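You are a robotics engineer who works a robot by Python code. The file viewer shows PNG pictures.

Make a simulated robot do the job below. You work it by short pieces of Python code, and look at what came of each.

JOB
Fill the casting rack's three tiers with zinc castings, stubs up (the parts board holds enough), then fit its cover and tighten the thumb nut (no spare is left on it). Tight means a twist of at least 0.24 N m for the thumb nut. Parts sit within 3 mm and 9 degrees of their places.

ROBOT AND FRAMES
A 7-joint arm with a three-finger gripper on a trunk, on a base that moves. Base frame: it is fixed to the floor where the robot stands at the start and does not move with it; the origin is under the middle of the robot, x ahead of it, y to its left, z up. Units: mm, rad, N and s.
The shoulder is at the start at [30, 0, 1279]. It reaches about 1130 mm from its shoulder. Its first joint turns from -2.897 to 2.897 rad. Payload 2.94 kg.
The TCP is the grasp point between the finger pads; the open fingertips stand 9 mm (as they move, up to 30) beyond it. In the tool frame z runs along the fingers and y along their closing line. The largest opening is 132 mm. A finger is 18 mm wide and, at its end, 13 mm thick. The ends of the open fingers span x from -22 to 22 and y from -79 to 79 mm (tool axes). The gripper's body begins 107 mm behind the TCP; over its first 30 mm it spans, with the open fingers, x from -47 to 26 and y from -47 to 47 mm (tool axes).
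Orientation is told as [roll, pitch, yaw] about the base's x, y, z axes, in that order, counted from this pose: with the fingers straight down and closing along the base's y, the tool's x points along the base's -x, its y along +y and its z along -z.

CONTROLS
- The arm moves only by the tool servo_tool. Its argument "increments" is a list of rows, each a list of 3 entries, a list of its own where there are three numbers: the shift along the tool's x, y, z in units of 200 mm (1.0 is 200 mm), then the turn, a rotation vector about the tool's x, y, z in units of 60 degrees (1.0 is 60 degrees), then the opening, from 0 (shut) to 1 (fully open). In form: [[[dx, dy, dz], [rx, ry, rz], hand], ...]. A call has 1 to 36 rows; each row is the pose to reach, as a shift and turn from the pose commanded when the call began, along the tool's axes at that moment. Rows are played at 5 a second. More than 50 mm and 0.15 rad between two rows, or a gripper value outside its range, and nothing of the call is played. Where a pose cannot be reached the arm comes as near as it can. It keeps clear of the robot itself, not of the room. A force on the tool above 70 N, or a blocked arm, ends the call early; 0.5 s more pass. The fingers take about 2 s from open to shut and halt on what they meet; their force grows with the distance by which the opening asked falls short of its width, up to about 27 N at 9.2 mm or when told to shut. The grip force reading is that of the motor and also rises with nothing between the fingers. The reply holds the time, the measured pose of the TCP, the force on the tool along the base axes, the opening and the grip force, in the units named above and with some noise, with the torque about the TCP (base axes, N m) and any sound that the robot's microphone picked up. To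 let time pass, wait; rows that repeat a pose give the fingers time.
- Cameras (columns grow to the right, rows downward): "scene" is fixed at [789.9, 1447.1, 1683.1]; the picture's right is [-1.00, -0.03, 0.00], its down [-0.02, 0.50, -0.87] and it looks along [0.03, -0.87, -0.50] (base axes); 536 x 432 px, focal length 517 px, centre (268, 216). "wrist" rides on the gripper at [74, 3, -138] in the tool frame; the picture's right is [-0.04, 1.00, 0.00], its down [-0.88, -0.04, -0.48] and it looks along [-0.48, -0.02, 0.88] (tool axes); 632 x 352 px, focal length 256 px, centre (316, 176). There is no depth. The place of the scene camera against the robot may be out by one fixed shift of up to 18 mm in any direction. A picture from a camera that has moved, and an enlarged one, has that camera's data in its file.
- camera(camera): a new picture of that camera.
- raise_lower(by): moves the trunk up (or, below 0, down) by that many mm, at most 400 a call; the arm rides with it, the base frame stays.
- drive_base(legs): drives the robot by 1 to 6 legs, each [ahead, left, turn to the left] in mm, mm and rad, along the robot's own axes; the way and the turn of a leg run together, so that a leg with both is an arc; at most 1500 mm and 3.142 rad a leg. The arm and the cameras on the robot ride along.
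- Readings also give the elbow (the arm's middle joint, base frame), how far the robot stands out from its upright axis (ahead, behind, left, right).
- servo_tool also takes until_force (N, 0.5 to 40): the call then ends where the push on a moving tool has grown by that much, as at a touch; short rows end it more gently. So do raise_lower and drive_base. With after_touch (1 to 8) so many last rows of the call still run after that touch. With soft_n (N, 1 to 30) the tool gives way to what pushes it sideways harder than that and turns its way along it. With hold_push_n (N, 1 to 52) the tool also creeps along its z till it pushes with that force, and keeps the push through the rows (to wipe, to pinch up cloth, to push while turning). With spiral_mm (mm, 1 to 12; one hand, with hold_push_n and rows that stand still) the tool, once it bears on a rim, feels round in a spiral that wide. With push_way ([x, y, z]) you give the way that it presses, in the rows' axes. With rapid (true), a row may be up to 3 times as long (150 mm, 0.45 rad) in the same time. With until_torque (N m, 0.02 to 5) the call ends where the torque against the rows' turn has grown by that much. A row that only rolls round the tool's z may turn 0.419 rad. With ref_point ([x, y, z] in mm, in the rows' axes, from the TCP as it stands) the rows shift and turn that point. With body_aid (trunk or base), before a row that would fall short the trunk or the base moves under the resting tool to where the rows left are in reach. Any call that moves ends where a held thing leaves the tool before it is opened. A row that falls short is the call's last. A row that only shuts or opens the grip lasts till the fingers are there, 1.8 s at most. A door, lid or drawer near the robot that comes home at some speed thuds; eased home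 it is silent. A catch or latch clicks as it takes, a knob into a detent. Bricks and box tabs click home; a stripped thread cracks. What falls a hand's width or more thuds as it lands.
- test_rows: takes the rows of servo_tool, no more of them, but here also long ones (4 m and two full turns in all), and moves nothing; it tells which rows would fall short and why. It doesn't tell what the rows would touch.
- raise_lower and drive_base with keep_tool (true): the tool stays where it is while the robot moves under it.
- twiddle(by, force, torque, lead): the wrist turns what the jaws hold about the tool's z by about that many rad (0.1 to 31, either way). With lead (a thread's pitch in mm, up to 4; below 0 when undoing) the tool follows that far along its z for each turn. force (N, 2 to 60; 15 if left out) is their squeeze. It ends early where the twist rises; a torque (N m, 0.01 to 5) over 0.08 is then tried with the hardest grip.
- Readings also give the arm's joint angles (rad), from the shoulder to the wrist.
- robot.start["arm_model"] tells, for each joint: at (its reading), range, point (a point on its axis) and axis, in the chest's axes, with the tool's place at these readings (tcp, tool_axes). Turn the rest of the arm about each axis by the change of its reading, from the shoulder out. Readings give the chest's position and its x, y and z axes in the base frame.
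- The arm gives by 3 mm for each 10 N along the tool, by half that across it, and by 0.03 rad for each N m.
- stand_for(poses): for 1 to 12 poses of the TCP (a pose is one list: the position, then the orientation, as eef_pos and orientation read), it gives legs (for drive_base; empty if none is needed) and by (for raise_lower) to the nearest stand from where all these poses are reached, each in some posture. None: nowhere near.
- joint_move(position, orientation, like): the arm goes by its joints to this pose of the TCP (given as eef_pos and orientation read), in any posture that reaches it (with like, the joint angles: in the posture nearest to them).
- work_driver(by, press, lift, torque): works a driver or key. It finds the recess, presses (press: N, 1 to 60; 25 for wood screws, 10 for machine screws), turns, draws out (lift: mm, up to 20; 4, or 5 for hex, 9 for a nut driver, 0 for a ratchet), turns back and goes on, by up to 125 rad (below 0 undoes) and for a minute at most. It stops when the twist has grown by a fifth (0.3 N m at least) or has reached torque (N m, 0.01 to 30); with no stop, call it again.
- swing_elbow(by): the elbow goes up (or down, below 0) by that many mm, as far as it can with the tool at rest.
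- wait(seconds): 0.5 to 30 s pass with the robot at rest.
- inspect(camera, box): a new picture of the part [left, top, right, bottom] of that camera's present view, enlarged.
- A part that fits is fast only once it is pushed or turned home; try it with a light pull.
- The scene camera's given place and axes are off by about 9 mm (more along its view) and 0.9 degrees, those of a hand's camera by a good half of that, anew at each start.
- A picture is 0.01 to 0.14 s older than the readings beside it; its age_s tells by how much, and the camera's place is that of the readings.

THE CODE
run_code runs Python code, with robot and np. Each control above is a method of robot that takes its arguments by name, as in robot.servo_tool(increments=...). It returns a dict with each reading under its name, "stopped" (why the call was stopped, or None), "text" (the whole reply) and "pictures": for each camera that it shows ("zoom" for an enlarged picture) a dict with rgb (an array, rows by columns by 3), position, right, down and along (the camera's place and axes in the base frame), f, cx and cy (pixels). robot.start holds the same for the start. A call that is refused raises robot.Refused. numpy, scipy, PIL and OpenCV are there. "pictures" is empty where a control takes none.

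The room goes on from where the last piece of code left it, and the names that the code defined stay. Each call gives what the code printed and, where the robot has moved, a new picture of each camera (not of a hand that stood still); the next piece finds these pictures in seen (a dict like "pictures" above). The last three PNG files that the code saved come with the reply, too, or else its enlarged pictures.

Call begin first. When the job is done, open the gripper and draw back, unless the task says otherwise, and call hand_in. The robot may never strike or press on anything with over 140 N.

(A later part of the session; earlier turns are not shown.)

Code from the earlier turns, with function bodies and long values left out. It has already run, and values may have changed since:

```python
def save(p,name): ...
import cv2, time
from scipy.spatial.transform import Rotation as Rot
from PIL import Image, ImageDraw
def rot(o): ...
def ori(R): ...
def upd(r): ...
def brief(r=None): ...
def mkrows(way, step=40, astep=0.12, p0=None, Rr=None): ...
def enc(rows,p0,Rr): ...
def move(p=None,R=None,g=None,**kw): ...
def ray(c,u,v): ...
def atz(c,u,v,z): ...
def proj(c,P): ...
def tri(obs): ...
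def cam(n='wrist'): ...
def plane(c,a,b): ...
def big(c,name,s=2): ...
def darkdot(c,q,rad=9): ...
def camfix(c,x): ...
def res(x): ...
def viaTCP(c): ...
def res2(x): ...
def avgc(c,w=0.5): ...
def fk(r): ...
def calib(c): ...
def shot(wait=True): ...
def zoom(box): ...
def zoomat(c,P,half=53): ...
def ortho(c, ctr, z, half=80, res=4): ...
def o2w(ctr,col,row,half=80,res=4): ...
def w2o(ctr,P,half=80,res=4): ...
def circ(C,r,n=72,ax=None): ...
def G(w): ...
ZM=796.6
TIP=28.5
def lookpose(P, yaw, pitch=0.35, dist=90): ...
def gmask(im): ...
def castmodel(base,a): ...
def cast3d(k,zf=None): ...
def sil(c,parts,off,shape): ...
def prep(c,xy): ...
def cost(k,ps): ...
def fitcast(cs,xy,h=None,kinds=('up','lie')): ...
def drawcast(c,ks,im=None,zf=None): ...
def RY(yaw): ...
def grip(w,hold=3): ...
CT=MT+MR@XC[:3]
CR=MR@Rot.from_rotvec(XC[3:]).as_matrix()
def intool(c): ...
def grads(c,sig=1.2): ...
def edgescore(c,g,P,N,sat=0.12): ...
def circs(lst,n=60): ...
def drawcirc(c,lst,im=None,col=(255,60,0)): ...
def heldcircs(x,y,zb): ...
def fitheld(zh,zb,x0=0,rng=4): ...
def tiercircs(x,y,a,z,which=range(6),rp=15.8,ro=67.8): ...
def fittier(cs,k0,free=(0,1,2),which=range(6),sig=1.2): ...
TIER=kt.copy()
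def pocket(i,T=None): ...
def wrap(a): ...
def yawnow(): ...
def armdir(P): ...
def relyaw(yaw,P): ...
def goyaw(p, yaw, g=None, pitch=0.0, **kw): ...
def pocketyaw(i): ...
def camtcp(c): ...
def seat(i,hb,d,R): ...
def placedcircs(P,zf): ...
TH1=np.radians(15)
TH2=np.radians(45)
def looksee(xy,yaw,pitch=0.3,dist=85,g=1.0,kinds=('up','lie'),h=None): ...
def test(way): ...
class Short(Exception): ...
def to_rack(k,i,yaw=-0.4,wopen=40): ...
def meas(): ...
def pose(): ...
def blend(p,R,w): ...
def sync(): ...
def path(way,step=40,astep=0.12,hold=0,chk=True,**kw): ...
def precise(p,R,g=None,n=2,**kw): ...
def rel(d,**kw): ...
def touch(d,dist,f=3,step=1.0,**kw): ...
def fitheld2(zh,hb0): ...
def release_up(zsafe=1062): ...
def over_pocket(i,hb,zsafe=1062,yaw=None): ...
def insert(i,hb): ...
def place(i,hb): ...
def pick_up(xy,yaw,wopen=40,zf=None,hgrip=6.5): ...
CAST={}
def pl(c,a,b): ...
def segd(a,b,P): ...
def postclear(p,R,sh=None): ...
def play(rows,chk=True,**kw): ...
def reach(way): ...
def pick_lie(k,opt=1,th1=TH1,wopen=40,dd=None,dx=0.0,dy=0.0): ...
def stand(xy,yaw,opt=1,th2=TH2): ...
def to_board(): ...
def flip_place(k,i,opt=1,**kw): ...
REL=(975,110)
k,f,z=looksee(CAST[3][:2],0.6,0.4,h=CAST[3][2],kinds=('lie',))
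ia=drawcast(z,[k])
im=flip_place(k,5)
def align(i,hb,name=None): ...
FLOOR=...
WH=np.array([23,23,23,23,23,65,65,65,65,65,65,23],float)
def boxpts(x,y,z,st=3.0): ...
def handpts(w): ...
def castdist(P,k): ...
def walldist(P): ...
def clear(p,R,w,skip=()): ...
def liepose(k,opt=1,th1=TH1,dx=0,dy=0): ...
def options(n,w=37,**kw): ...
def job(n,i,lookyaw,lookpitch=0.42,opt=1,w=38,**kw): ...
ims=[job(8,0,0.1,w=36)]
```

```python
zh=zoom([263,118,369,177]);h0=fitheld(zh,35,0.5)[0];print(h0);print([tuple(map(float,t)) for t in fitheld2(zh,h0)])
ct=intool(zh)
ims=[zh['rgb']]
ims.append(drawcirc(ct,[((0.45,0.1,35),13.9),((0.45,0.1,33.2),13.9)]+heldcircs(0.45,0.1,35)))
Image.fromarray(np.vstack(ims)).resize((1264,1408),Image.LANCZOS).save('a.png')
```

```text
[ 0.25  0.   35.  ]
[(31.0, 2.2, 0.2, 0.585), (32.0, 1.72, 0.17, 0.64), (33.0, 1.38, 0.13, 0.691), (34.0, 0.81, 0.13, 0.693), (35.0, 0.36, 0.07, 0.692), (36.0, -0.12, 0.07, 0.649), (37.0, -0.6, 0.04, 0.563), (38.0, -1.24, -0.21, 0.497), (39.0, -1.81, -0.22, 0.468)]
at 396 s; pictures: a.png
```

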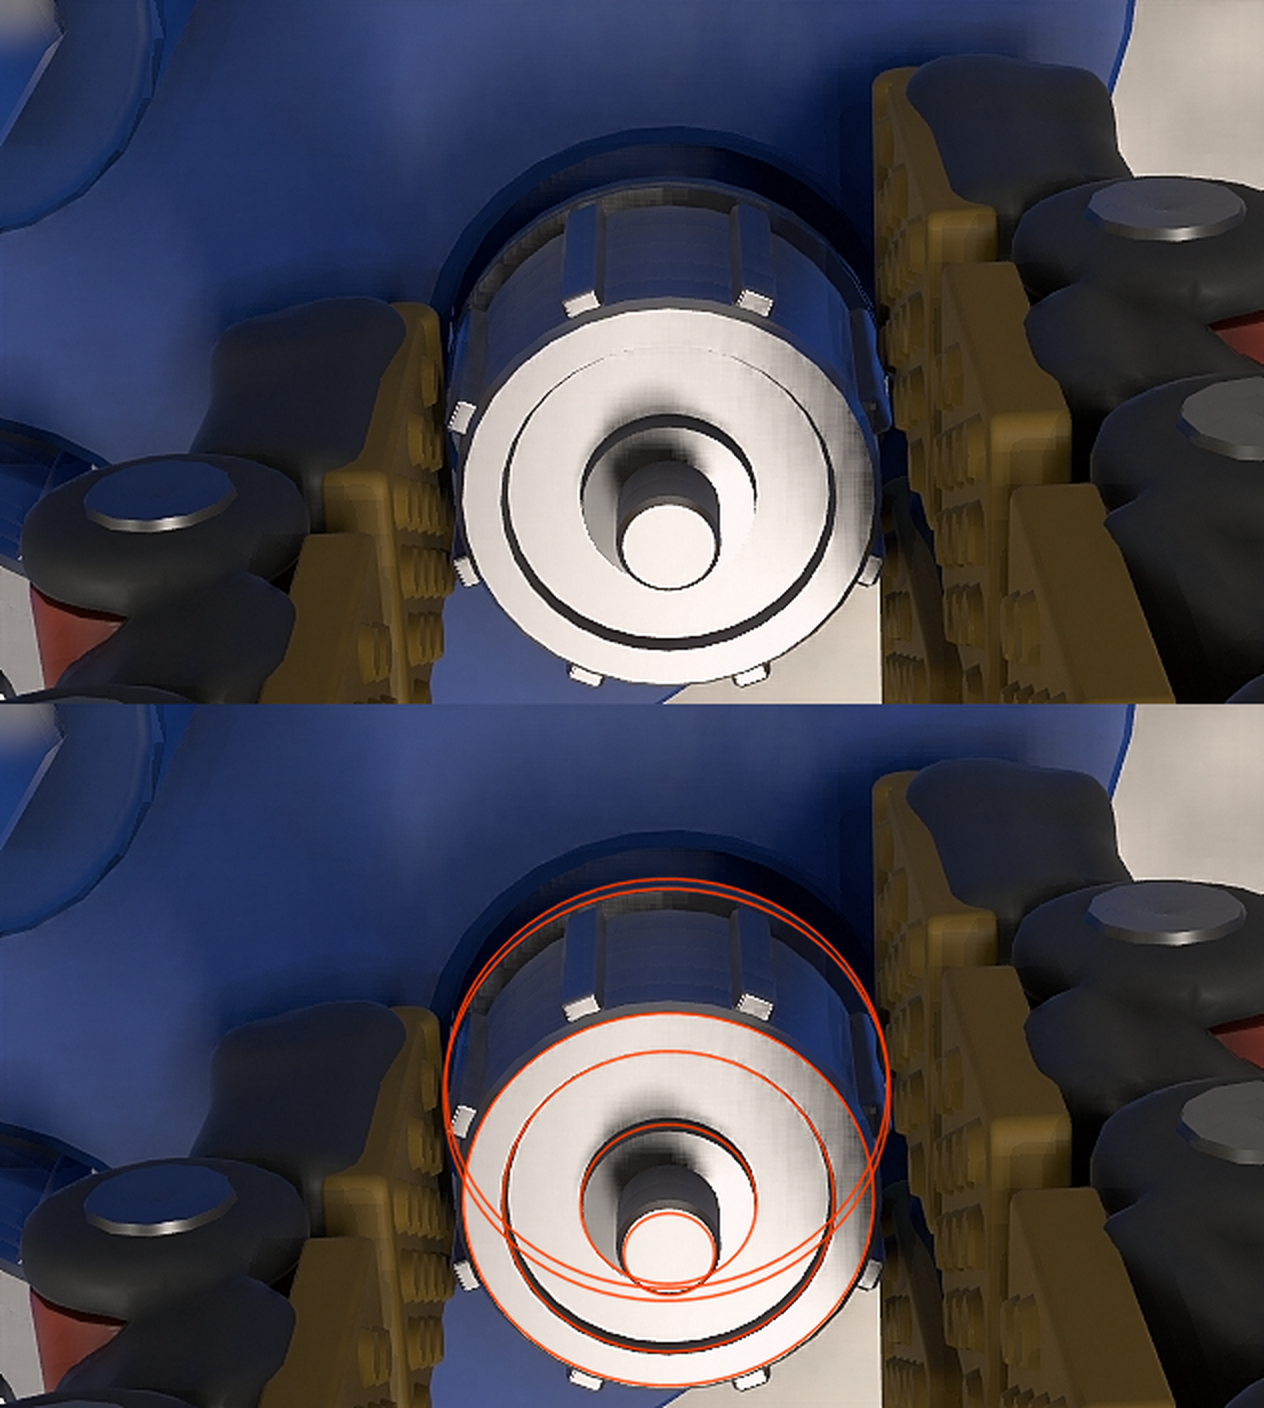

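```python
hb=np.array([0.0,0.08,35.0])
for j in range(3):
    d,s=align(0,hb)
    if np.hypot(*d[:2])<0.5: break
    rel([d[0],d[1],0],hold=1)
r=touch([0,0,-1],-d[2]+7,8,step=0.7);print(r['stopped']);brief()
d,s=align(0,hb,'a.png');print(pose()[1].T@d)
```

```text
tier [815.05 446.82 880.27] 0.72 delta [ 0.    0.63 -3.03]
tier [814.93 446.92 879.62] 0.71 delta [-0.26  0.42 -3.49]
stopped in row 15: the force on the tool changed by as much as was asked; the commanded pose now lies on the row's line, as far along as the tool got
t 400.0 p [866.3, 438.9, 911.3] o [0.001, -0.003, -1.021] F [-0.5, 1.2, 0.4] T [0.04, -0.01, -0.02] w 26.8 gf 20.0 stop stopped in row 15: the force on the tool changed by as much as was asked; the commanded pose now lies on the row's line, as far along as the tool got
tier [816.34 446.78 879.24] 0.72 delta [-0.04  0.16  4.25]
[ 0.14  0.05 -4.26]
at 400 s; pictures: scene, wrist, a.png
```

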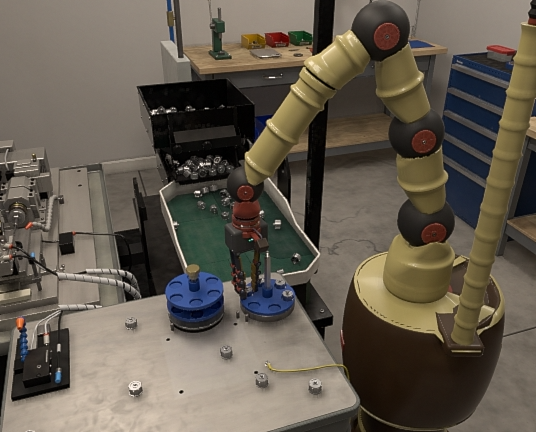

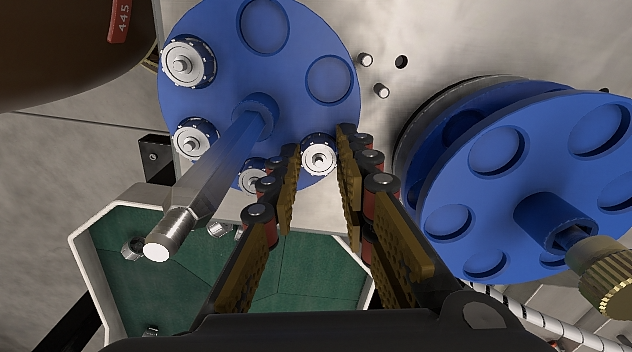

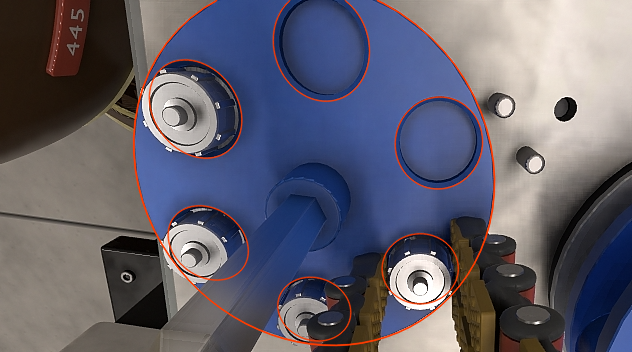

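```python
z=release_up();ims=[cv2.resize(z['rgb'],None,fx=0.6,fy=0.6)]
def insert(i,hb):
    for att,off in enumerate([(0,0),(-0.7,0),(0.7,0),(0,0.7),(0,-0.7)]):
        h=hb+np.array([off[0],off[1],0])
        for j in range(4):
            d,s=align(i,h)
            if np.hypot(*d[:2])>4.5 or s<0.42: raise Short('align')
            if np.hypot(*d[:2])<0.6: break
            rel([d[0],d[1],0],hold=1)
        r=touch([0,0,-1],-d[2]+7.5,8,step=0.8)
        d,s=align(i,hb)
        if 2.3<d[2]<6 and np.hypot(*d[:2])<1.6: print('seated, in tool',pose()[1].T@d);return d
        print('retry');rel([0,0,4+d[2]],hold=1)
    raise Short('not seated')
def pick_up(xy,yaw,wopen=40,zf=None,hgrip=7.0):
    zf=ZM if zf is None else zf
    R=RY(yaw)
    goyaw([xy[0],xy[1],zf+TIP+62],yaw,G(wopen))
    r=move(np.array([xy[0],xy[1],zf+TIP+28]),R,hold=1)
    r=move([xy[0],xy[1],zf+TIP+hgrip],R,step=7,until_force=4.5)
    if r['stopped']: brief(); raise Short('touch on way down')
    r=grip(19)
    p,Rm=pose();zb=p[2]-zf
    if not 25.5<r['grip_width']<29.5: brief(); raise Short('width')
    rel([0,0,25],step=12);rel([0,0,45])
    zh=zoom([263,128,369,187]);hb,s,im=fitheld(zh,zb,0.5,3.5)
    oo=np.array(fitheld2(zh,hb));w=np.clip(oo[:,3]-oo[:,3].max()+0.06,0,None);o=(oo*w[:,None]).sum(0)/w.sum();hb2=np.array([o[1],o[2],o[0]])
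    print('held',hb,hb2,'score',round(s,2),'w',r['grip_width'])
    if abs(hb2[2]-hb[2])<2.5: hb=0.5*hb+0.5*hb2
    return hb+[-0.55,0,0.3],s,im
ims=[job(9,1,0.1)]
Image.fromarray(np.vstack(ims)).save('a.png')
ims.append(job(4,2,-1.3,0.42))
Image.fromarray(np.vstack(ims)).save('a.png')
```

```text
fit [792.61 -19.07   0.01] 24 [24, 62, 104, 104, 105, 105, 105, 105, 105]
clear ((36.7, 10), 24.7, 33)
at pick err [-0.05  0.04 -1.04] False
release err [ 0.19 -0.14 -0.98] w 27.2 True
fit [964.27 115.57] 23 [23, 78, 78, 78, 78, 79, 80, 80, 81]
held [ 1.25  0.   35.33] [ 1.45  0.13 34.81] score 0.81 w 27.2
tier [816.75 445.87 879.36] 0.72 delta [-0.14 -0.1  -5.94]
tier [816.63 445.74 879.31] 0.73 delta [ 0.09 -0.07  3.16]
seated, in tool [-0.09 -0.08 -3.16]
fit [737.61 180.68   4.34] 23 [23, 24, 59, 59, 103, 105, 106, 106, 106]
clear ((54.4, 7), 14.4, 96)
at pick err [-0.1  -0.01 -1.12] False
release err [-0.   -0.12 -1.8 ] w 27.2 True
clock: 487.2
eef_pos: [948.8, 122.8, 904.9]
orientation: [0.005, -0.354, -0.398]
force: [-0.5, -0.2, 0.9]
wrist_torque: [0.01, 0.0, 0.02]
grip_width: 132.1
gripper_force: 0.0
joint angles: [0.553, 0.522, -0.152, 2.222, -2.852, -0.202, 2.716]
elbow: [644.3, 288.7, 1491.3]
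out of reach, approached as far as the arm can: row 5 (row 5: joint 5 at its end (1 is at the shoulder); short by 2.0 mm and 0.105 rad)
joints allow a turn about the tool's z of: [0.175, -5.585]
trunk travel left (down, up): [-171.0, 369.0]
robot x, y, heading: [417.7, 410.7, 0.003]
stands out: [583.0, 293.0, 271.0, 368.0]
chest position: [420.6, 409.9, 1102.8]
chest axes: [[1.0, 0.0047, -0.004], [-0.0047, 1.0, 0.0012], [0.004, -0.0011, 1.0]]
Traceback (most recent call last):
  File "code25", line 15, in goyaw
    return path([(p0+(p-p0)*(i/n),rot([0,pit0+(pitch-pit0)*i/n,y0+(y1-y0)*i/n]),g) for i in range(1,n+1)],**kw)
  File "code33", line 33, in path
    return play(rows,chk,**kw)
  File "code38", line 18, in play
    return _play(rows,chk,**kw)
  File "code33", line 25, in play
    if chk: sync();print(r['text']);raise Short(f'{e:.1f} mm {ea:.3f} rad')
                                    ^^^^^^^^^^^^^^^^^^^^^^^^^^^^^^^^^^^^^^^
Short: 13.4 mm 0.654 rad
at 487 s; pictures: scene, wrist, a.png, look.png
```

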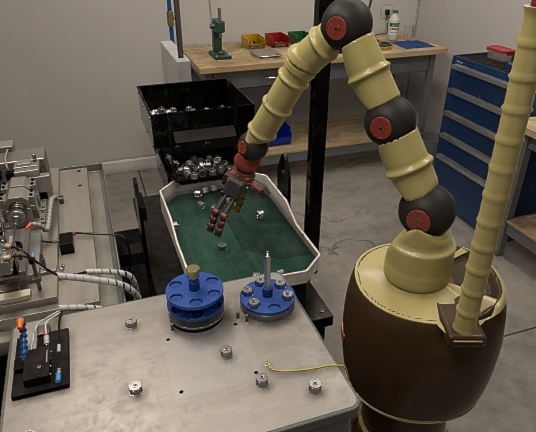

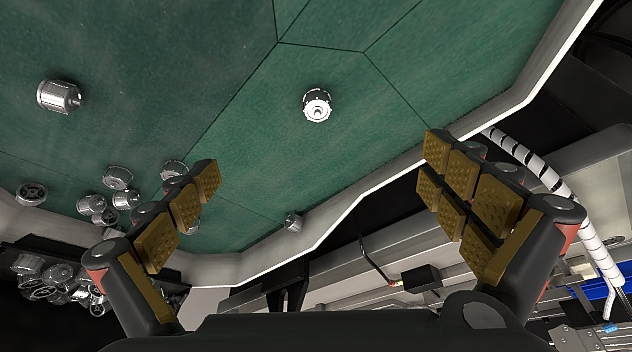

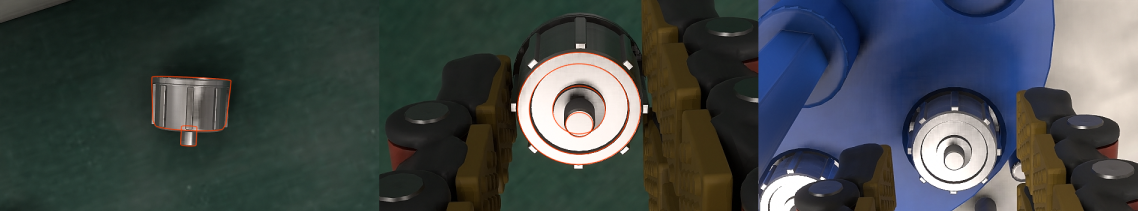

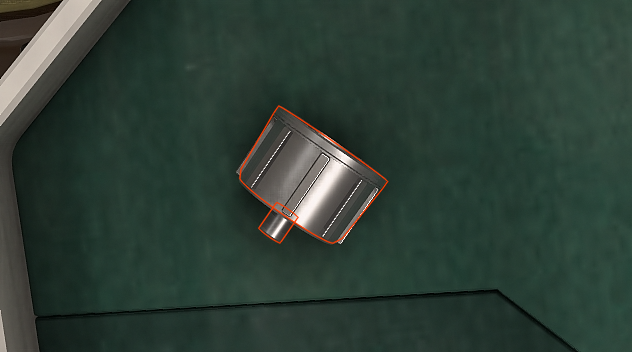

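```python
r=upd(robot.joint_move(position=[950,120,980],orientation=[0,0.2,-0.4],like=[0.55,0.5,0,1.8,0,1.1,0]));sync();print(r['text'])
def stand(xy,yaw,opt=1,th2=TH2):
    pit=-th2 if opt==1 else th2;R=rot([0,pit,yaw])
    tipc=np.array([xy[0],xy[1],ZM+22*np.sin(th2)+0.0]);t=tipc-R@np.array([0,0,TIP])
    goyaw(t+[0,0,90],yaw,None,0.0)
    reach([(t+[0,0,80],R),(t-[0,0,4],R)])
    move(t+[0,0,80],R)
    move(t+[0,0,10],R,step=25)
    r=move(t+[0,0,-3.5],R,step=1.8,until_force=3)
    p,_=pose();print('release err',p-t,'w',r['grip_width'],bool(r['stopped']),r['joint angles'])
    move(g=G(30),hold=1);move(g=G(44),hold=2)
    p,_=pose();move(p+[0,0,75]-R[:,2]*10,R,step=25)
    p,_=pose();move(p+[0,0,10],RY(yaw))
def flip_place(k,i,opt=1,**kw):
    pick_lie(k,opt,**kw)
    if opt==1: stand(REL,0.1);ly=0.1;e=(REL[0]-13,REL[1])
    else: stand((REL[0],REL[1]+10),1.3,2);ly=0.6;e=(REL[0]+3,REL[1]+22)
    k2,f,z=looksee(e,ly)
    if len(k2)!=2 or f>55: Image.fromarray(drawcast(z,[k2])).save('bad.png');raise Short('not upright')
    return to_rack(k2,i,ly)
k2,f,z=looksee((964,115),-0.4)
assert len(k2)==2
im=to_rack(k2,2);Image.fromarray(im).save('a.png')
goyaw([825,450,1065],-0.3,1.0,0.3);c=shot();z=zoomat(c,TIER[[0,1,3]],120);save(z,'b.png')
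```

```text
clock: 492.0
eef_pos: [949.6, 119.6, 980.1]
orientation: [0.0, 0.201, -0.399]
force: [0.3, -0.5, -0.2]
wrist_torque: [-0.01, -0.03, 0.01]
grip_width: 132.1
gripper_force: 0.1
joint angles: [0.518, 0.674, -0.223, 1.765, -0.024, 1.121, -0.101]
elbow: [687.6, 274.2, 1461.9]
trunk travel left (down, up): [-171.0, 369.0]
robot x, y, heading: [417.7, 410.7, 0.003]
stands out: [647.0, 293.0, 270.0, 382.0]
chest position: [421.5, 408.4, 1103.4]
chest axes: [[1.0, 0.0047, -0.0049], [-0.0047, 1.0, 0.0015], [0.0049, -0.0015, 1.0]]
fit [964.47 115.84] 23 [23, 77, 78, 79, 80, 80, 80, 83, 83]
held [ 0.5   0.   35.59] [ 0.75  0.11 35.32] score 0.82 w 26.9
tier [817.26 445.77 878.78] 0.73 delta [-0.36  0.22 -5.39]
tier [817.26 446.33 879.17] 0.73 delta [ 0.33 -0.    2.7 ]
seated, in tool [-0.31  0.11 -2.7 ]
at 519 s; pictures: scene, wrist, a.png, b.png
```

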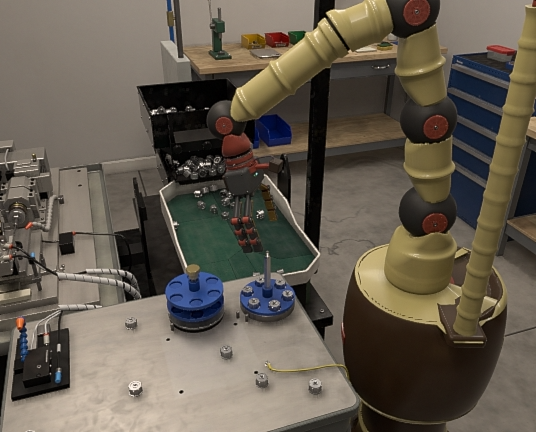

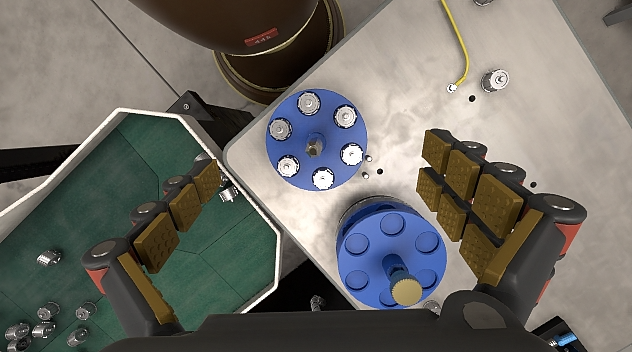

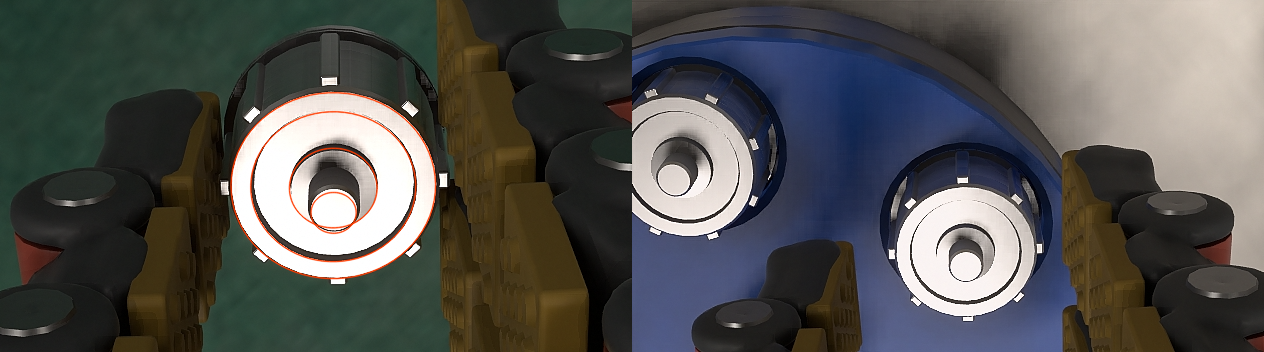

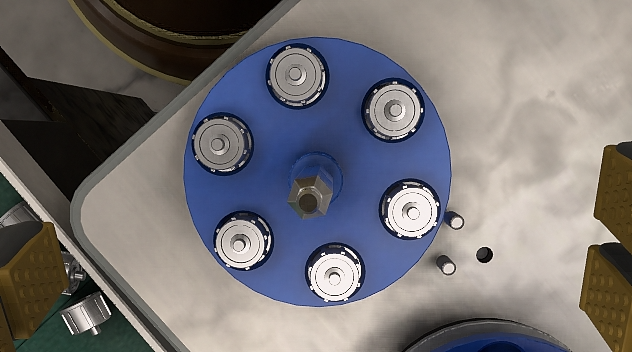

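```python
sv=[]
SP=np.array([977,490,950.])
for yaw,pit,dist in [(0.3,0.1,110),(-1.2,0.1,110),(1.7,0.1,110),(0.9,0.48,110)]:
    p,R=lookpose(SP,yaw,pit,dist);p[2]=max(p[2],1050);goyaw(p,yaw,1.0,pit);c=shot();z=zoomat(c,SP,130);z2=zoomat(c,[977,490,975],53);sv.append((c,z,z2))
Image.fromarray(np.vstack([np.hstack([z['rgb'],z2['rgb']]) for c,z,z2 in sv])).save('a.png')
```

```text
at 534 s; pictures: scene, wrist, a.png
```

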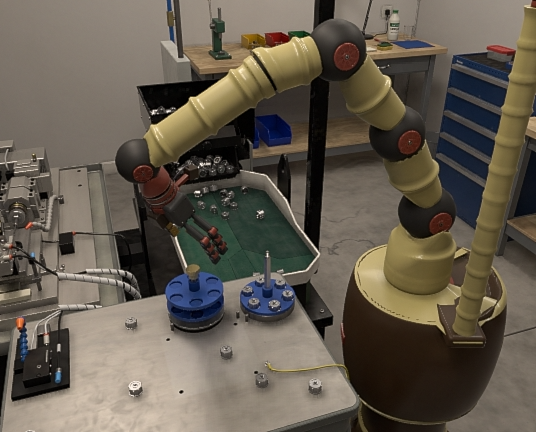

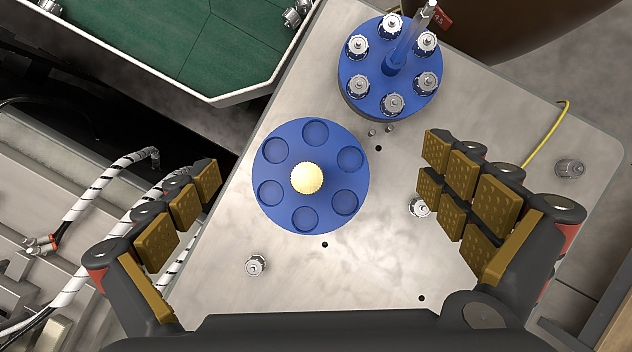

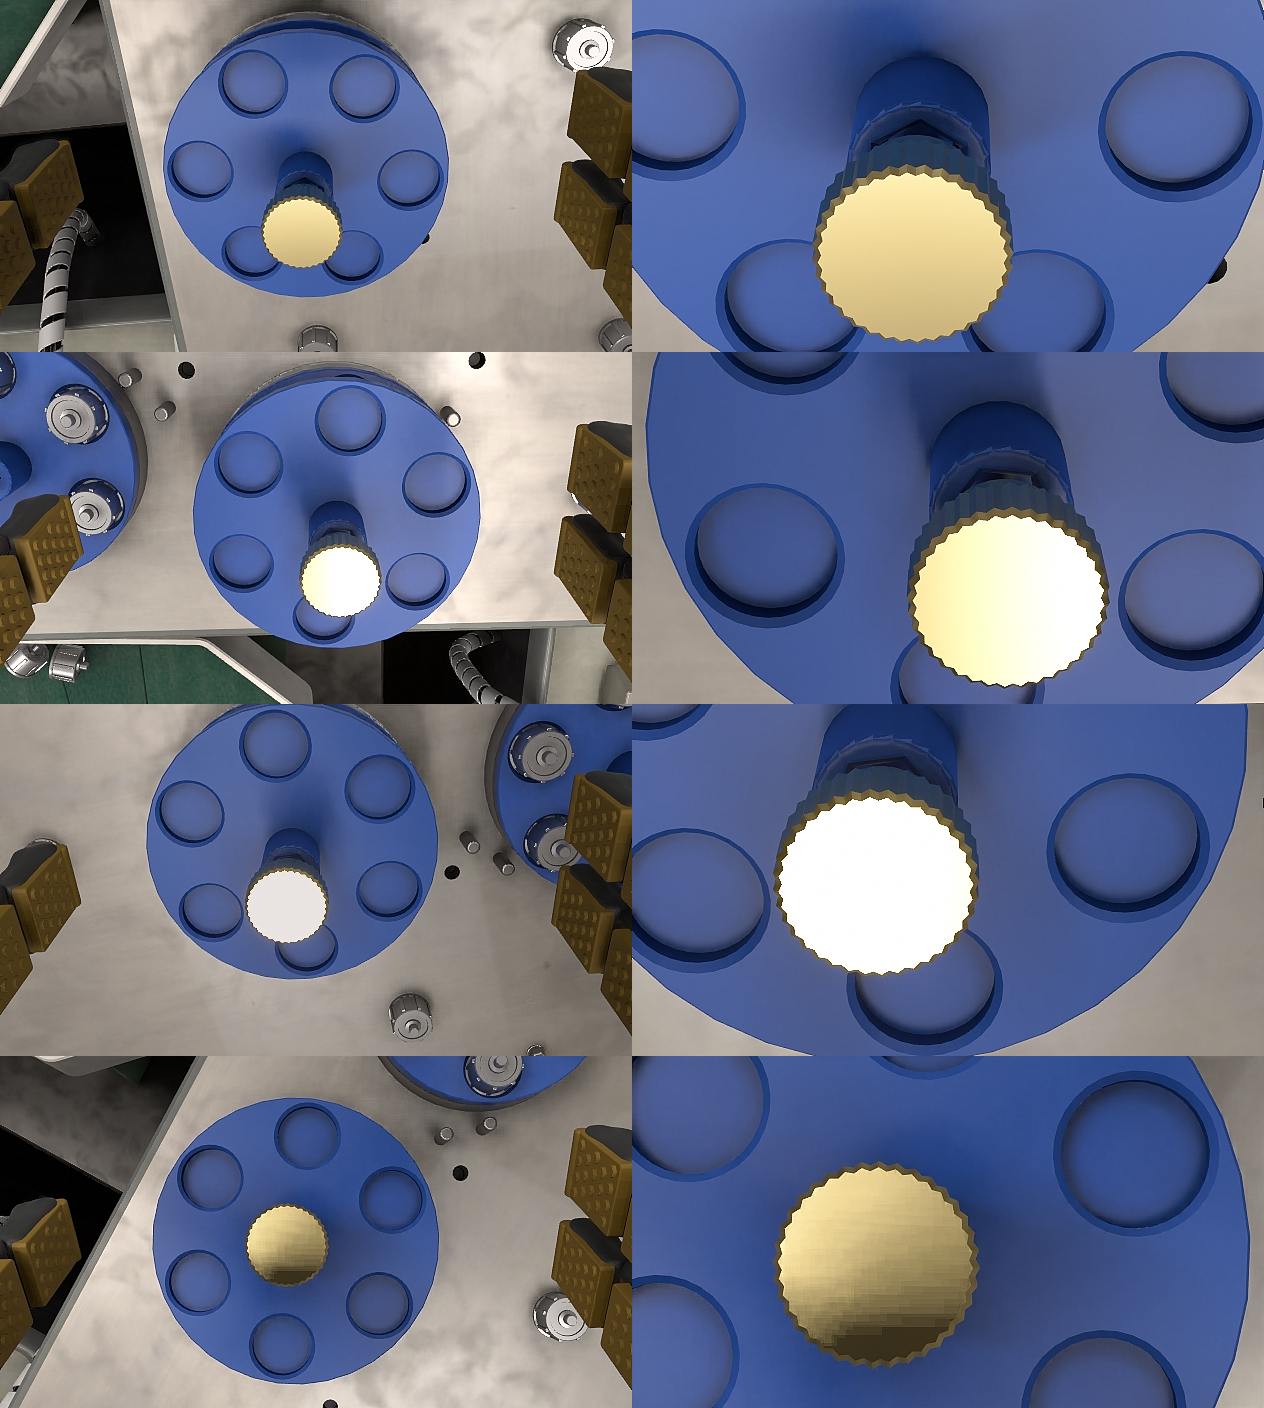

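```python
P,e=tri([(sv[0][2],913-632,256),(sv[1][2],1009-632,598-352),(sv[2][2],877-632,886-704),(sv[3][2],877.5-632,1264-1056)]);print('nut top',P,e);NUT=P
for zz in (930,934,938):
    print(fittier([z for c,z,z2 in sv],[977,490,-0.27,zz],free=(0,1,2,3)))
goyaw([930,640,1062],-1.2)
R=rot([0,-0.75,-1.2]);reach([([930,640,1040],R),([925,640,960],R)])
move([930,640,1040],R);move([925,640,960],R);c=shot();za=zoomat(c,[977,490,930],100);zb=zoomat(c,[816,446,935],110);zc=zoomat(c,[977,490,975],40);zd=zoomat(c,[816,446,990],30)
Image.fromarray(np.vstack([np.hstack([za['rgb'],zb['rgb']]),np.hstack([zc['rgb'],zd['rgb']])])[::-1,::-1]).save('a.png')
side=(c,za,zb,zc,zd)
```

```text
nut top [987.73 486.91 986.35] [0.8, 0.4, 0.6, 0.1]
(array([987.91, 486.88,  -0.31, 928.01,  15.8 ,  67.8 ]), np.float64(0.7977259595235442))
(array([987.91, 486.87,  -0.31, 928.  ,  15.8 ,  67.8 ]), np.float64(0.7977451454188846))
(array([987.91, 486.87,  -0.31, 928.  ,  15.8 ,  67.8 ]), np.float64(0.7977808198908172))
at 541 s; pictures: scene, wrist, a.png
```

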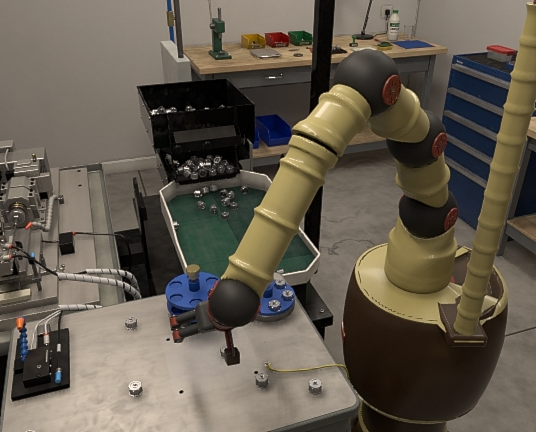

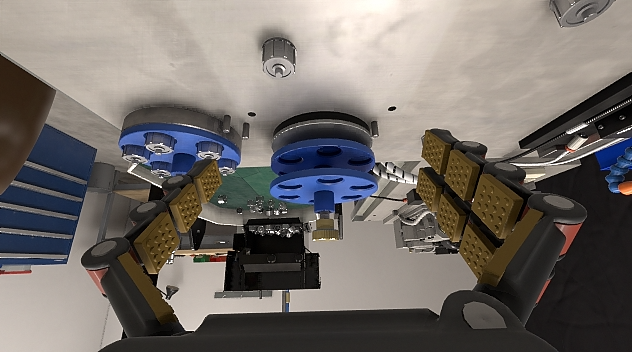

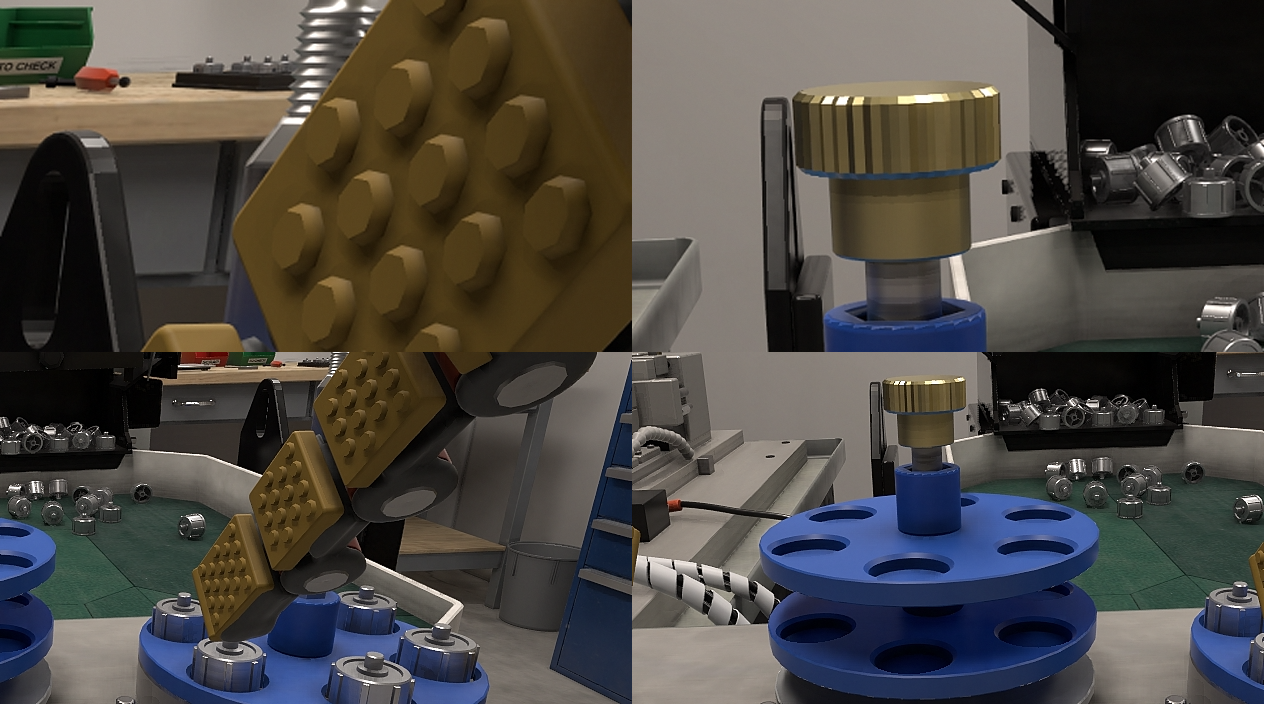

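```python
STAND=np.array([987.8,486.9])
move([930,640,1050],rot([0,-0.75,-1.2]));move([930,640,1062],RY(-1.2))
goyaw([STAND[0],STAND[1],1062],0.0,G(48))
move([STAND[0],STAND[1],1025],RY(0),hold=1)
r=move([STAND[0],STAND[1],1001],RY(0),step=6,until_force=4);brief()
r=grip(23);brief();NUTZ=pose()[0][2]
r=touch([0,0,1],6,5,step=1);brief()
z=zoom([246,110,386,188]);save(z,'a.png')
```

```text
t 550.2 p [988.6, 487.0, 1000.2] o [-0.006, 0.004, 0.003] F [-1.0, 0.1, 1.1] T [-0.02, -0.03, 0.02] w 48.0 gf 0.0 stop None
t 551.8 p [988.5, 487.0, 1000.5] o [-0.006, 0.004, 0.003] F [-0.2, 0.6, 0.9] T [0.03, -0.03, -0.02] w 31.2 gf 19.4 stop None
t 553.4 p [987.7, 487.0, 1006.8] o [-0.006, 0.004, 0.003] F [-0.5, 0.2, -0.6] T [0.01, -0.03, 0.0] w 31.2 gf 19.6 stop None
at 553 s; pictures: scene, wrist, a.png
```

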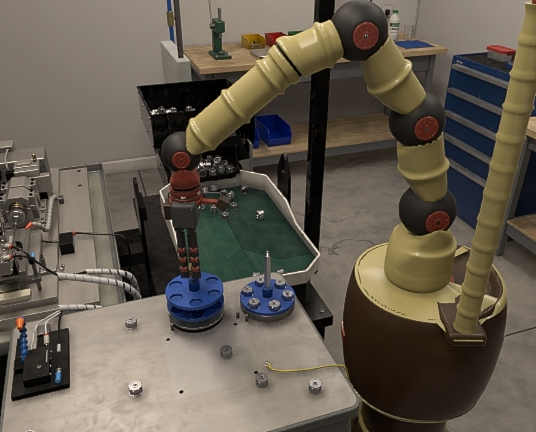

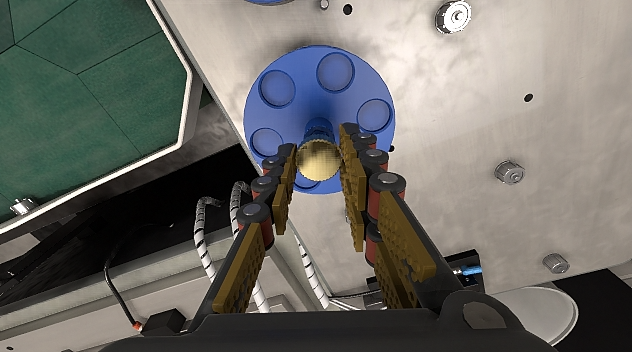

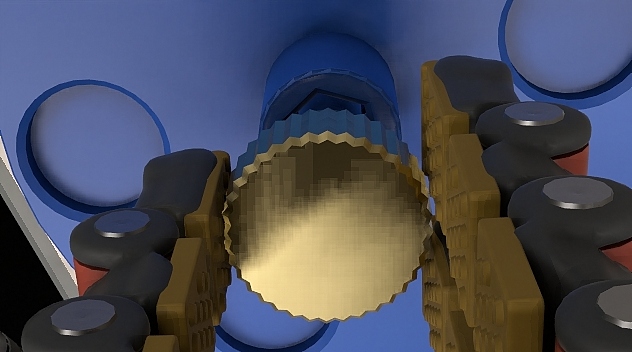

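```python
r=touch([0,0,1],24,5,step=3);brief()
move([STAND[0],STAND[1],1062],RY(0))
NP=np.array([925.,700.])
goyaw([NP[0],NP[1],1062],0.3)
move([NP[0],NP[1],900],RY(0.3),step=30)
r=touch([0,0,-1],17,3.5,step=1.0);brief();NPZ=pose()[0][2]
grip(46,hold=2);rel([0,0,30],step=12);z0=zoom([246,90,386,168]);move([NP[0],NP[1],1062],RY(0.3))
p,R=lookpose([*STAND,950],0.3,0.49,110);goyaw(p,0.3,1.0,0.49);c=shot();zs1=zoomat(c,[*STAND,950],53);zs2=zoomat(c,[*STAND,928],130)
p,R=lookpose([816.3,446.3,990],0.3,0.49,75);goyaw(p,0.3,1.0,0.49);c=shot();zr1=zoomat(c,[816.3,446.3,990],53);zr2=zoomat(c,[816.3,446.3,879],130)
ks,s=fittier([zs2],[*STAND,-0.31,928],free=(0,1,2,3));print(ks,np.degrees(ks[2]),s)
kr,s=fittier([zr2],TIER,free=(0,1,2,3));print(kr,np.degrees(kr[2]),s)
Image.fromarray(np.hstack([ortho(zs1,ks,ks[3]+24,20,15),ortho(zr1,kr,985,20,15)])).save('a.png');save(z0,'b.png')
```

```text
t 555.5 p [988.9, 486.8, 1030.9] o [-0.006, 0.004, 0.003] F [-0.4, 0.5, -0.6] T [-0.01, -0.02, -0.01] w 31.2 gf 19.2 stop None
t 564.4 p [927.4, 701.5, 888.1] o [-0.004, 0.001, 0.298] F [0.4, 1.1, 0.7] T [0.02, 0.01, 0.02] w 31.2 gf 19.1 stop stopped in row 16: the force on the tool changed by as much as was asked; the commanded pose now lies on the row's line, as far along as the tool got
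[987.14 487.17  -0.31 926.38  15.8   67.8 ] -17.73627309753992 0.8573839229555547
[816.47 447.44  -0.15 880.68  15.88  67.86] -8.794622312623389 0.8906460780407848
at 574 s; pictures: scene, wrist, a.png, b.png
```

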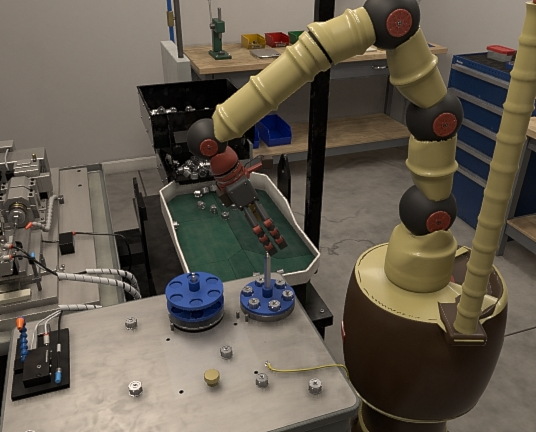

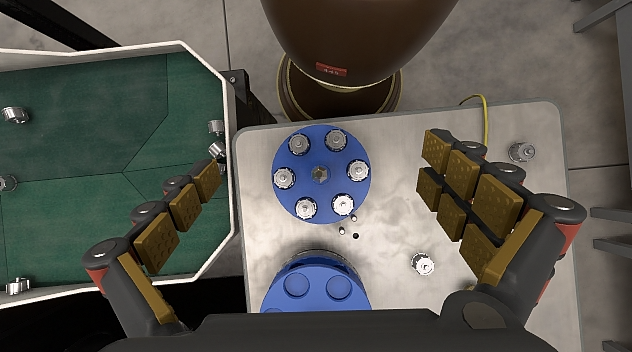

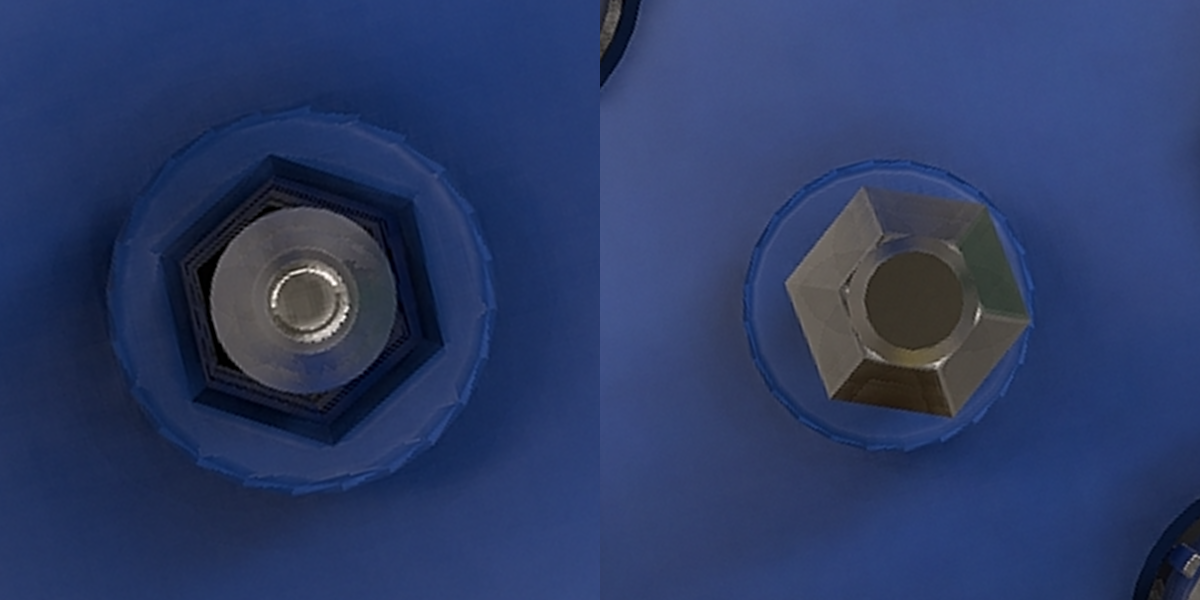

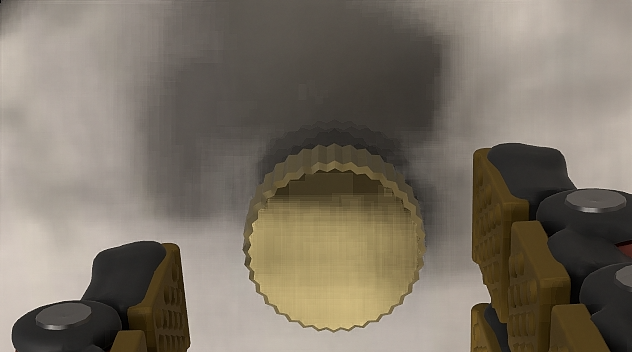

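```python
RACK=np.array([816.3,446.6]);RANG=np.radians(-8.8)
def lift_hub(xy,ztop,yaw,w=42,hg=4.0):
    goyaw([xy[0],xy[1],1062],yaw,G(w))
    move([xy[0],xy[1],1012],RY(yaw),hold=1)
    r=move([xy[0],xy[1],ztop+hg+TIP],RY(yaw),step=6,until_force=5);brief()
    if r['stopped']: raise Short('touch')
    r=grip(14);brief()
    if not 23<r['grip_width']<28: raise Short('width')
    r=touch([0,0,1],8,8,step=2);brief()
    if r['stopped']: raise Short('stuck')
def held_tier(k0):
    c=shot();z=zoom([146,40,486,229]);ct=intool(z)
    # tool frame flipped so that z is up
    F=np.diag([-1.,1,-1]);cf=dict(ct);cf['position']=F@CT;cf['right'],cf['down'],cf['along']=(F@CR).T
    k,s=fittier([cf],k0,free=(0,1,2,3));print('in hand (x fwd,y left,ang,z)',k[:4],np.degrees(k[2]).round(2),round(s,2))
    return k,drawcirc(cf,tiercircs(*k[:4],range(6),k[4],k[5]))
lift_hub([987.6,487.0],927.5,0.0)
kh,im=held_tier([0,0,-0.31,-32.5]);Image.fromarray(im).save('a.png')
```

```text
t 579.6 p [988.4, 487.8, 960.1] o [-0.003, -0.003, 0.0] F [-0.6, 0.4, 0.7] T [0.02, 0.0, -0.04] w 41.5 gf 0.1 stop None
t 581.4 p [989.0, 488.3, 960.6] o [-0.003, -0.001, 0.0] F [0.8, 0.6, -0.4] T [0.06, -0.02, 0.02] w 25.1 gf 27.3 stop None
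t 582.6 p [988.2, 488.0, 967.7] o [-0.003, -0.001, 0.0] F [0.1, 0.2, -2.0] T [-0.02, 0.04, -0.04] w 25.1 gf 27.2 stop None
in hand (x fwd,y left,ang,z) [ -1.47  -0.17  -0.31 -32.97] -17.65 0.74
at 583 s; pictures: scene, wrist, a.png
```

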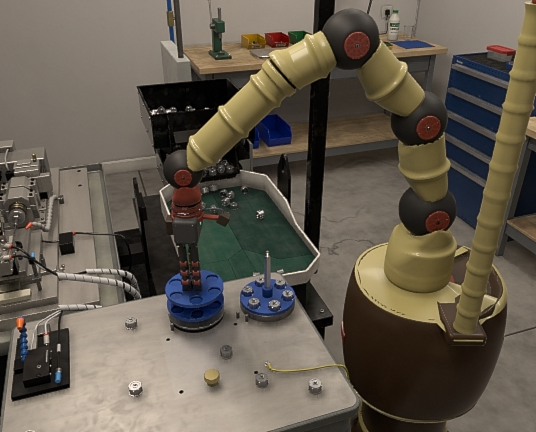

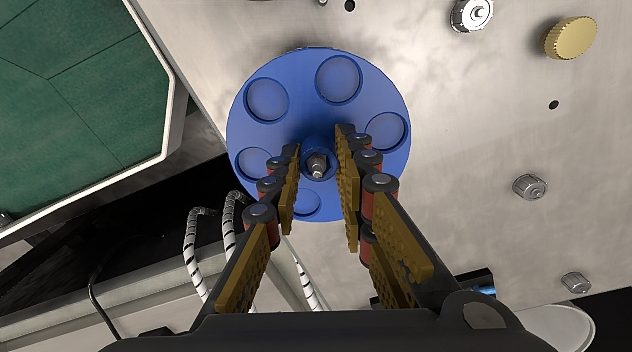

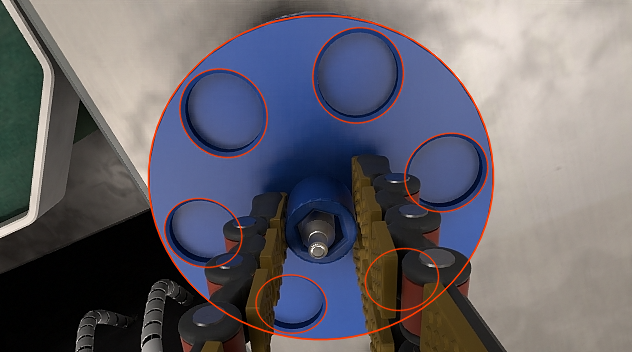

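```python
def mforce(t=0.8):
    r=upd(robot.wait(seconds=t));return np.array(r['mean force'])
r=touch([0,0,1],62,8,step=5);brief()
move([987.6,487,1075],RY(0))
F0=mforce();print('F0',F0)
kh,im=held_tier(kh[:4])
yaw=RANG-kh[2];Rz=Rot.from_euler('z',yaw).as_matrix()[:2,:2];txy=RACK-Rz@kh[:2];print(np.degrees(yaw),txy)
move([*txy,1075],RY(yaw),step=25);move([*txy,1056],RY(yaw),hold=1);brief()
F0=mforce();print('F0',F0)
r=touch([0,0,-1],35,5,step=1.2);brief();print(mforce()-F0,pose()[0])
z=zoom([246,110,386,188]);save(z,'a.png')
```

```text
t 586.2 p [988.1, 487.6, 1031.6] o [-0.003, -0.001, 0.0] F [-0.2, 0.0, -0.9] T [-0.02, 0.01, -0.01] w 25.1 gf 27.3 stop None
F0 [ 0.16  0.16 -1.81]
in hand (x fwd,y left,ang,z) [ -1.38  -0.16  -0.31 -33.  ] -17.64 0.74
8.83991993520373 [817.64 446.97]
t 592.4 p [819.1, 447.0, 1055.8] o [-0.005, -0.001, 0.154] F [1.4, 0.3, -1.4] T [0.0, -0.02, 0.01] w 25.1 gf 26.7 stop None
F0 [-0.22 -0.1  -1.55]
t 599.5 p [817.9, 446.7, 1020.9] o [0.001, 0.0, 0.154] F [0.0, 1.6, 0.6] T [0.13, 0.06, 0.01] w 25.1 gf 27.1 stop None
[-0.66  3.67  0.59] [ 817.98  446.91 1020.94]
at 600 s; pictures: scene, wrist, a.png
```

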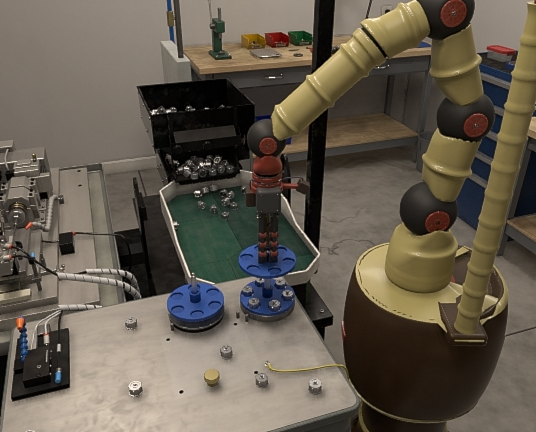

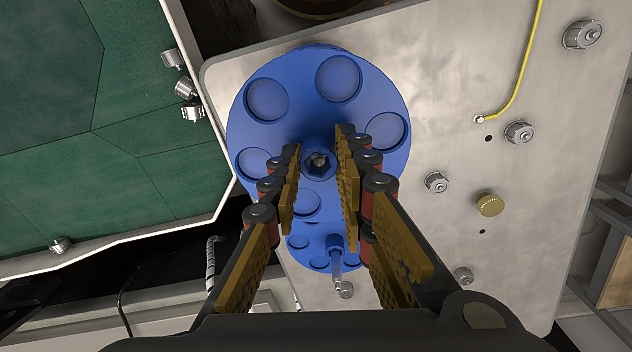

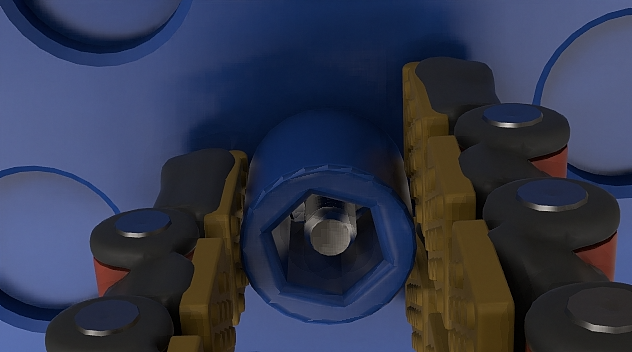

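```python
def lower_on_post(zend,F0):
    for it in range(14):
        F=mforce(0.6)-F0;p,_=pose();print('z',round(p[2],1),'F',F)
        if np.hypot(*F[:2])>1.2: rel([*np.clip(F[:2]*0.18,-1,1),0],hold=1)
        left=p[2]-zend
        if left<8: break
        r=touch([0,0,-1],min(20,left-5),6,step=2.5)
        if r['stopped']: print('stopped',pose()[0])
    r=touch([0,0,-1],pose()[0][2]-zend+5,6,step=0.9);brief();print(pose()[0])
lower_on_post(944,F0)
```

```text
z 1020.9 F [-0.61  3.11  0.82]
z 1000.9 F [-0.38  0.07  0.19]
z 980.6 F [-0.12  0.13 -0.4 ]
z 960.5 F [0.32 0.41 0.07]
z 949.0 F [ 0.37  0.35 -0.3 ]
t 613.3 p [817.6, 446.5, 947.6] o [-0.002, -0.003, 0.154] F [0.1, 0.6, -2.3] T [0.0, -0.01, 0.01] w 25.1 gf 27.7 stop stopped in row 7: the force on the tool changed by as much as was asked; the commanded pose now lies on the row's line, as far along as the tool got
[817.94 447.13 947.6 ]
at 613 s; pictures: scene, wrist
```

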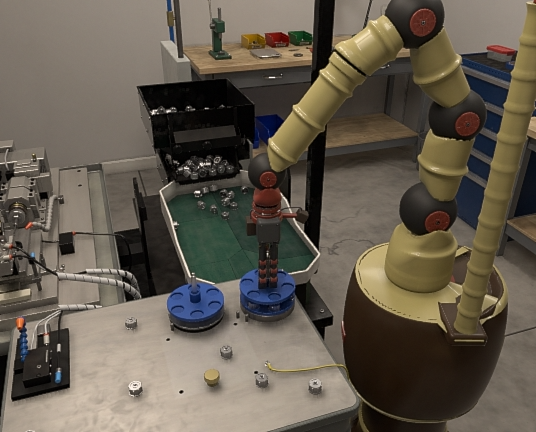

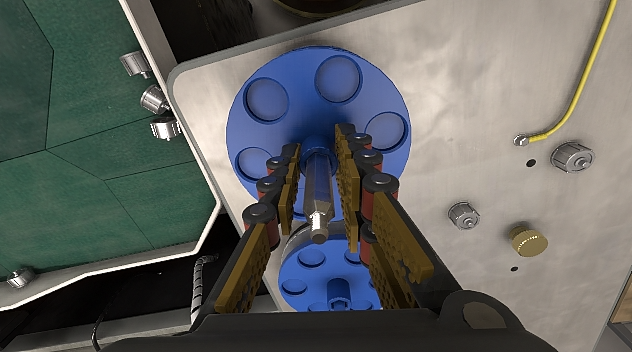

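```python
grip(42,hold=2);p,R=pose();move([p[0],p[1],1062],R,step=25)
zz=[];zs_=[]
for yaw,pit in [(0.15,0.0),(-1.0,0.0)]:
    p,R=lookpose([*RACK,912],yaw,pit,170);goyaw(p,yaw,1.0,pit);c=shot();zz.append(zoomat(c,[*RACK,912],120))
k2_,s=fittier(zz,[*RACK,RANG,912],free=(0,1,2,3));print('rack tier2',k2_,np.degrees(k2_[2]),s)
for yaw,pit in [(-1.0,0.1),(0.3,0.1)]:
    p,R=lookpose([*STAND,895],yaw,pit,180);goyaw(p,yaw,1.0,pit);c=shot();zs_.append(zoomat(c,[*STAND,895],120))
best=max((fittier(zs_,[*STAND,a,894],free=(0,1,2,3)) for a in np.arange(0,1.04,0.13)),key=lambda t:t[1]);ks3=best[0];print('stand',best,np.degrees(ks3[2]))
Image.fromarray(np.vstack([drawcirc(zz[0],tiercircs(*k2_[:4])),drawcirc(zs_[1],tiercircs(*ks3[:4]))])).save('a.png')
z=robot.inspect(camera='scene',box=[225,245,315,330])['pictures']['zoom'];save(z,'b.png')
```

```text
rack tier2 [816.69 446.83  -0.15 914.09  15.8   67.8 ] -8.86610139610949 0.8344107574146171
stand (array([987.89, 486.89,   0.74, 892.67,  15.8 ,  67.8 ]), np.float64(0.8669260719410576)) 42.337688732976744
at 626 s; pictures: scene, wrist, a.png, b.png
```

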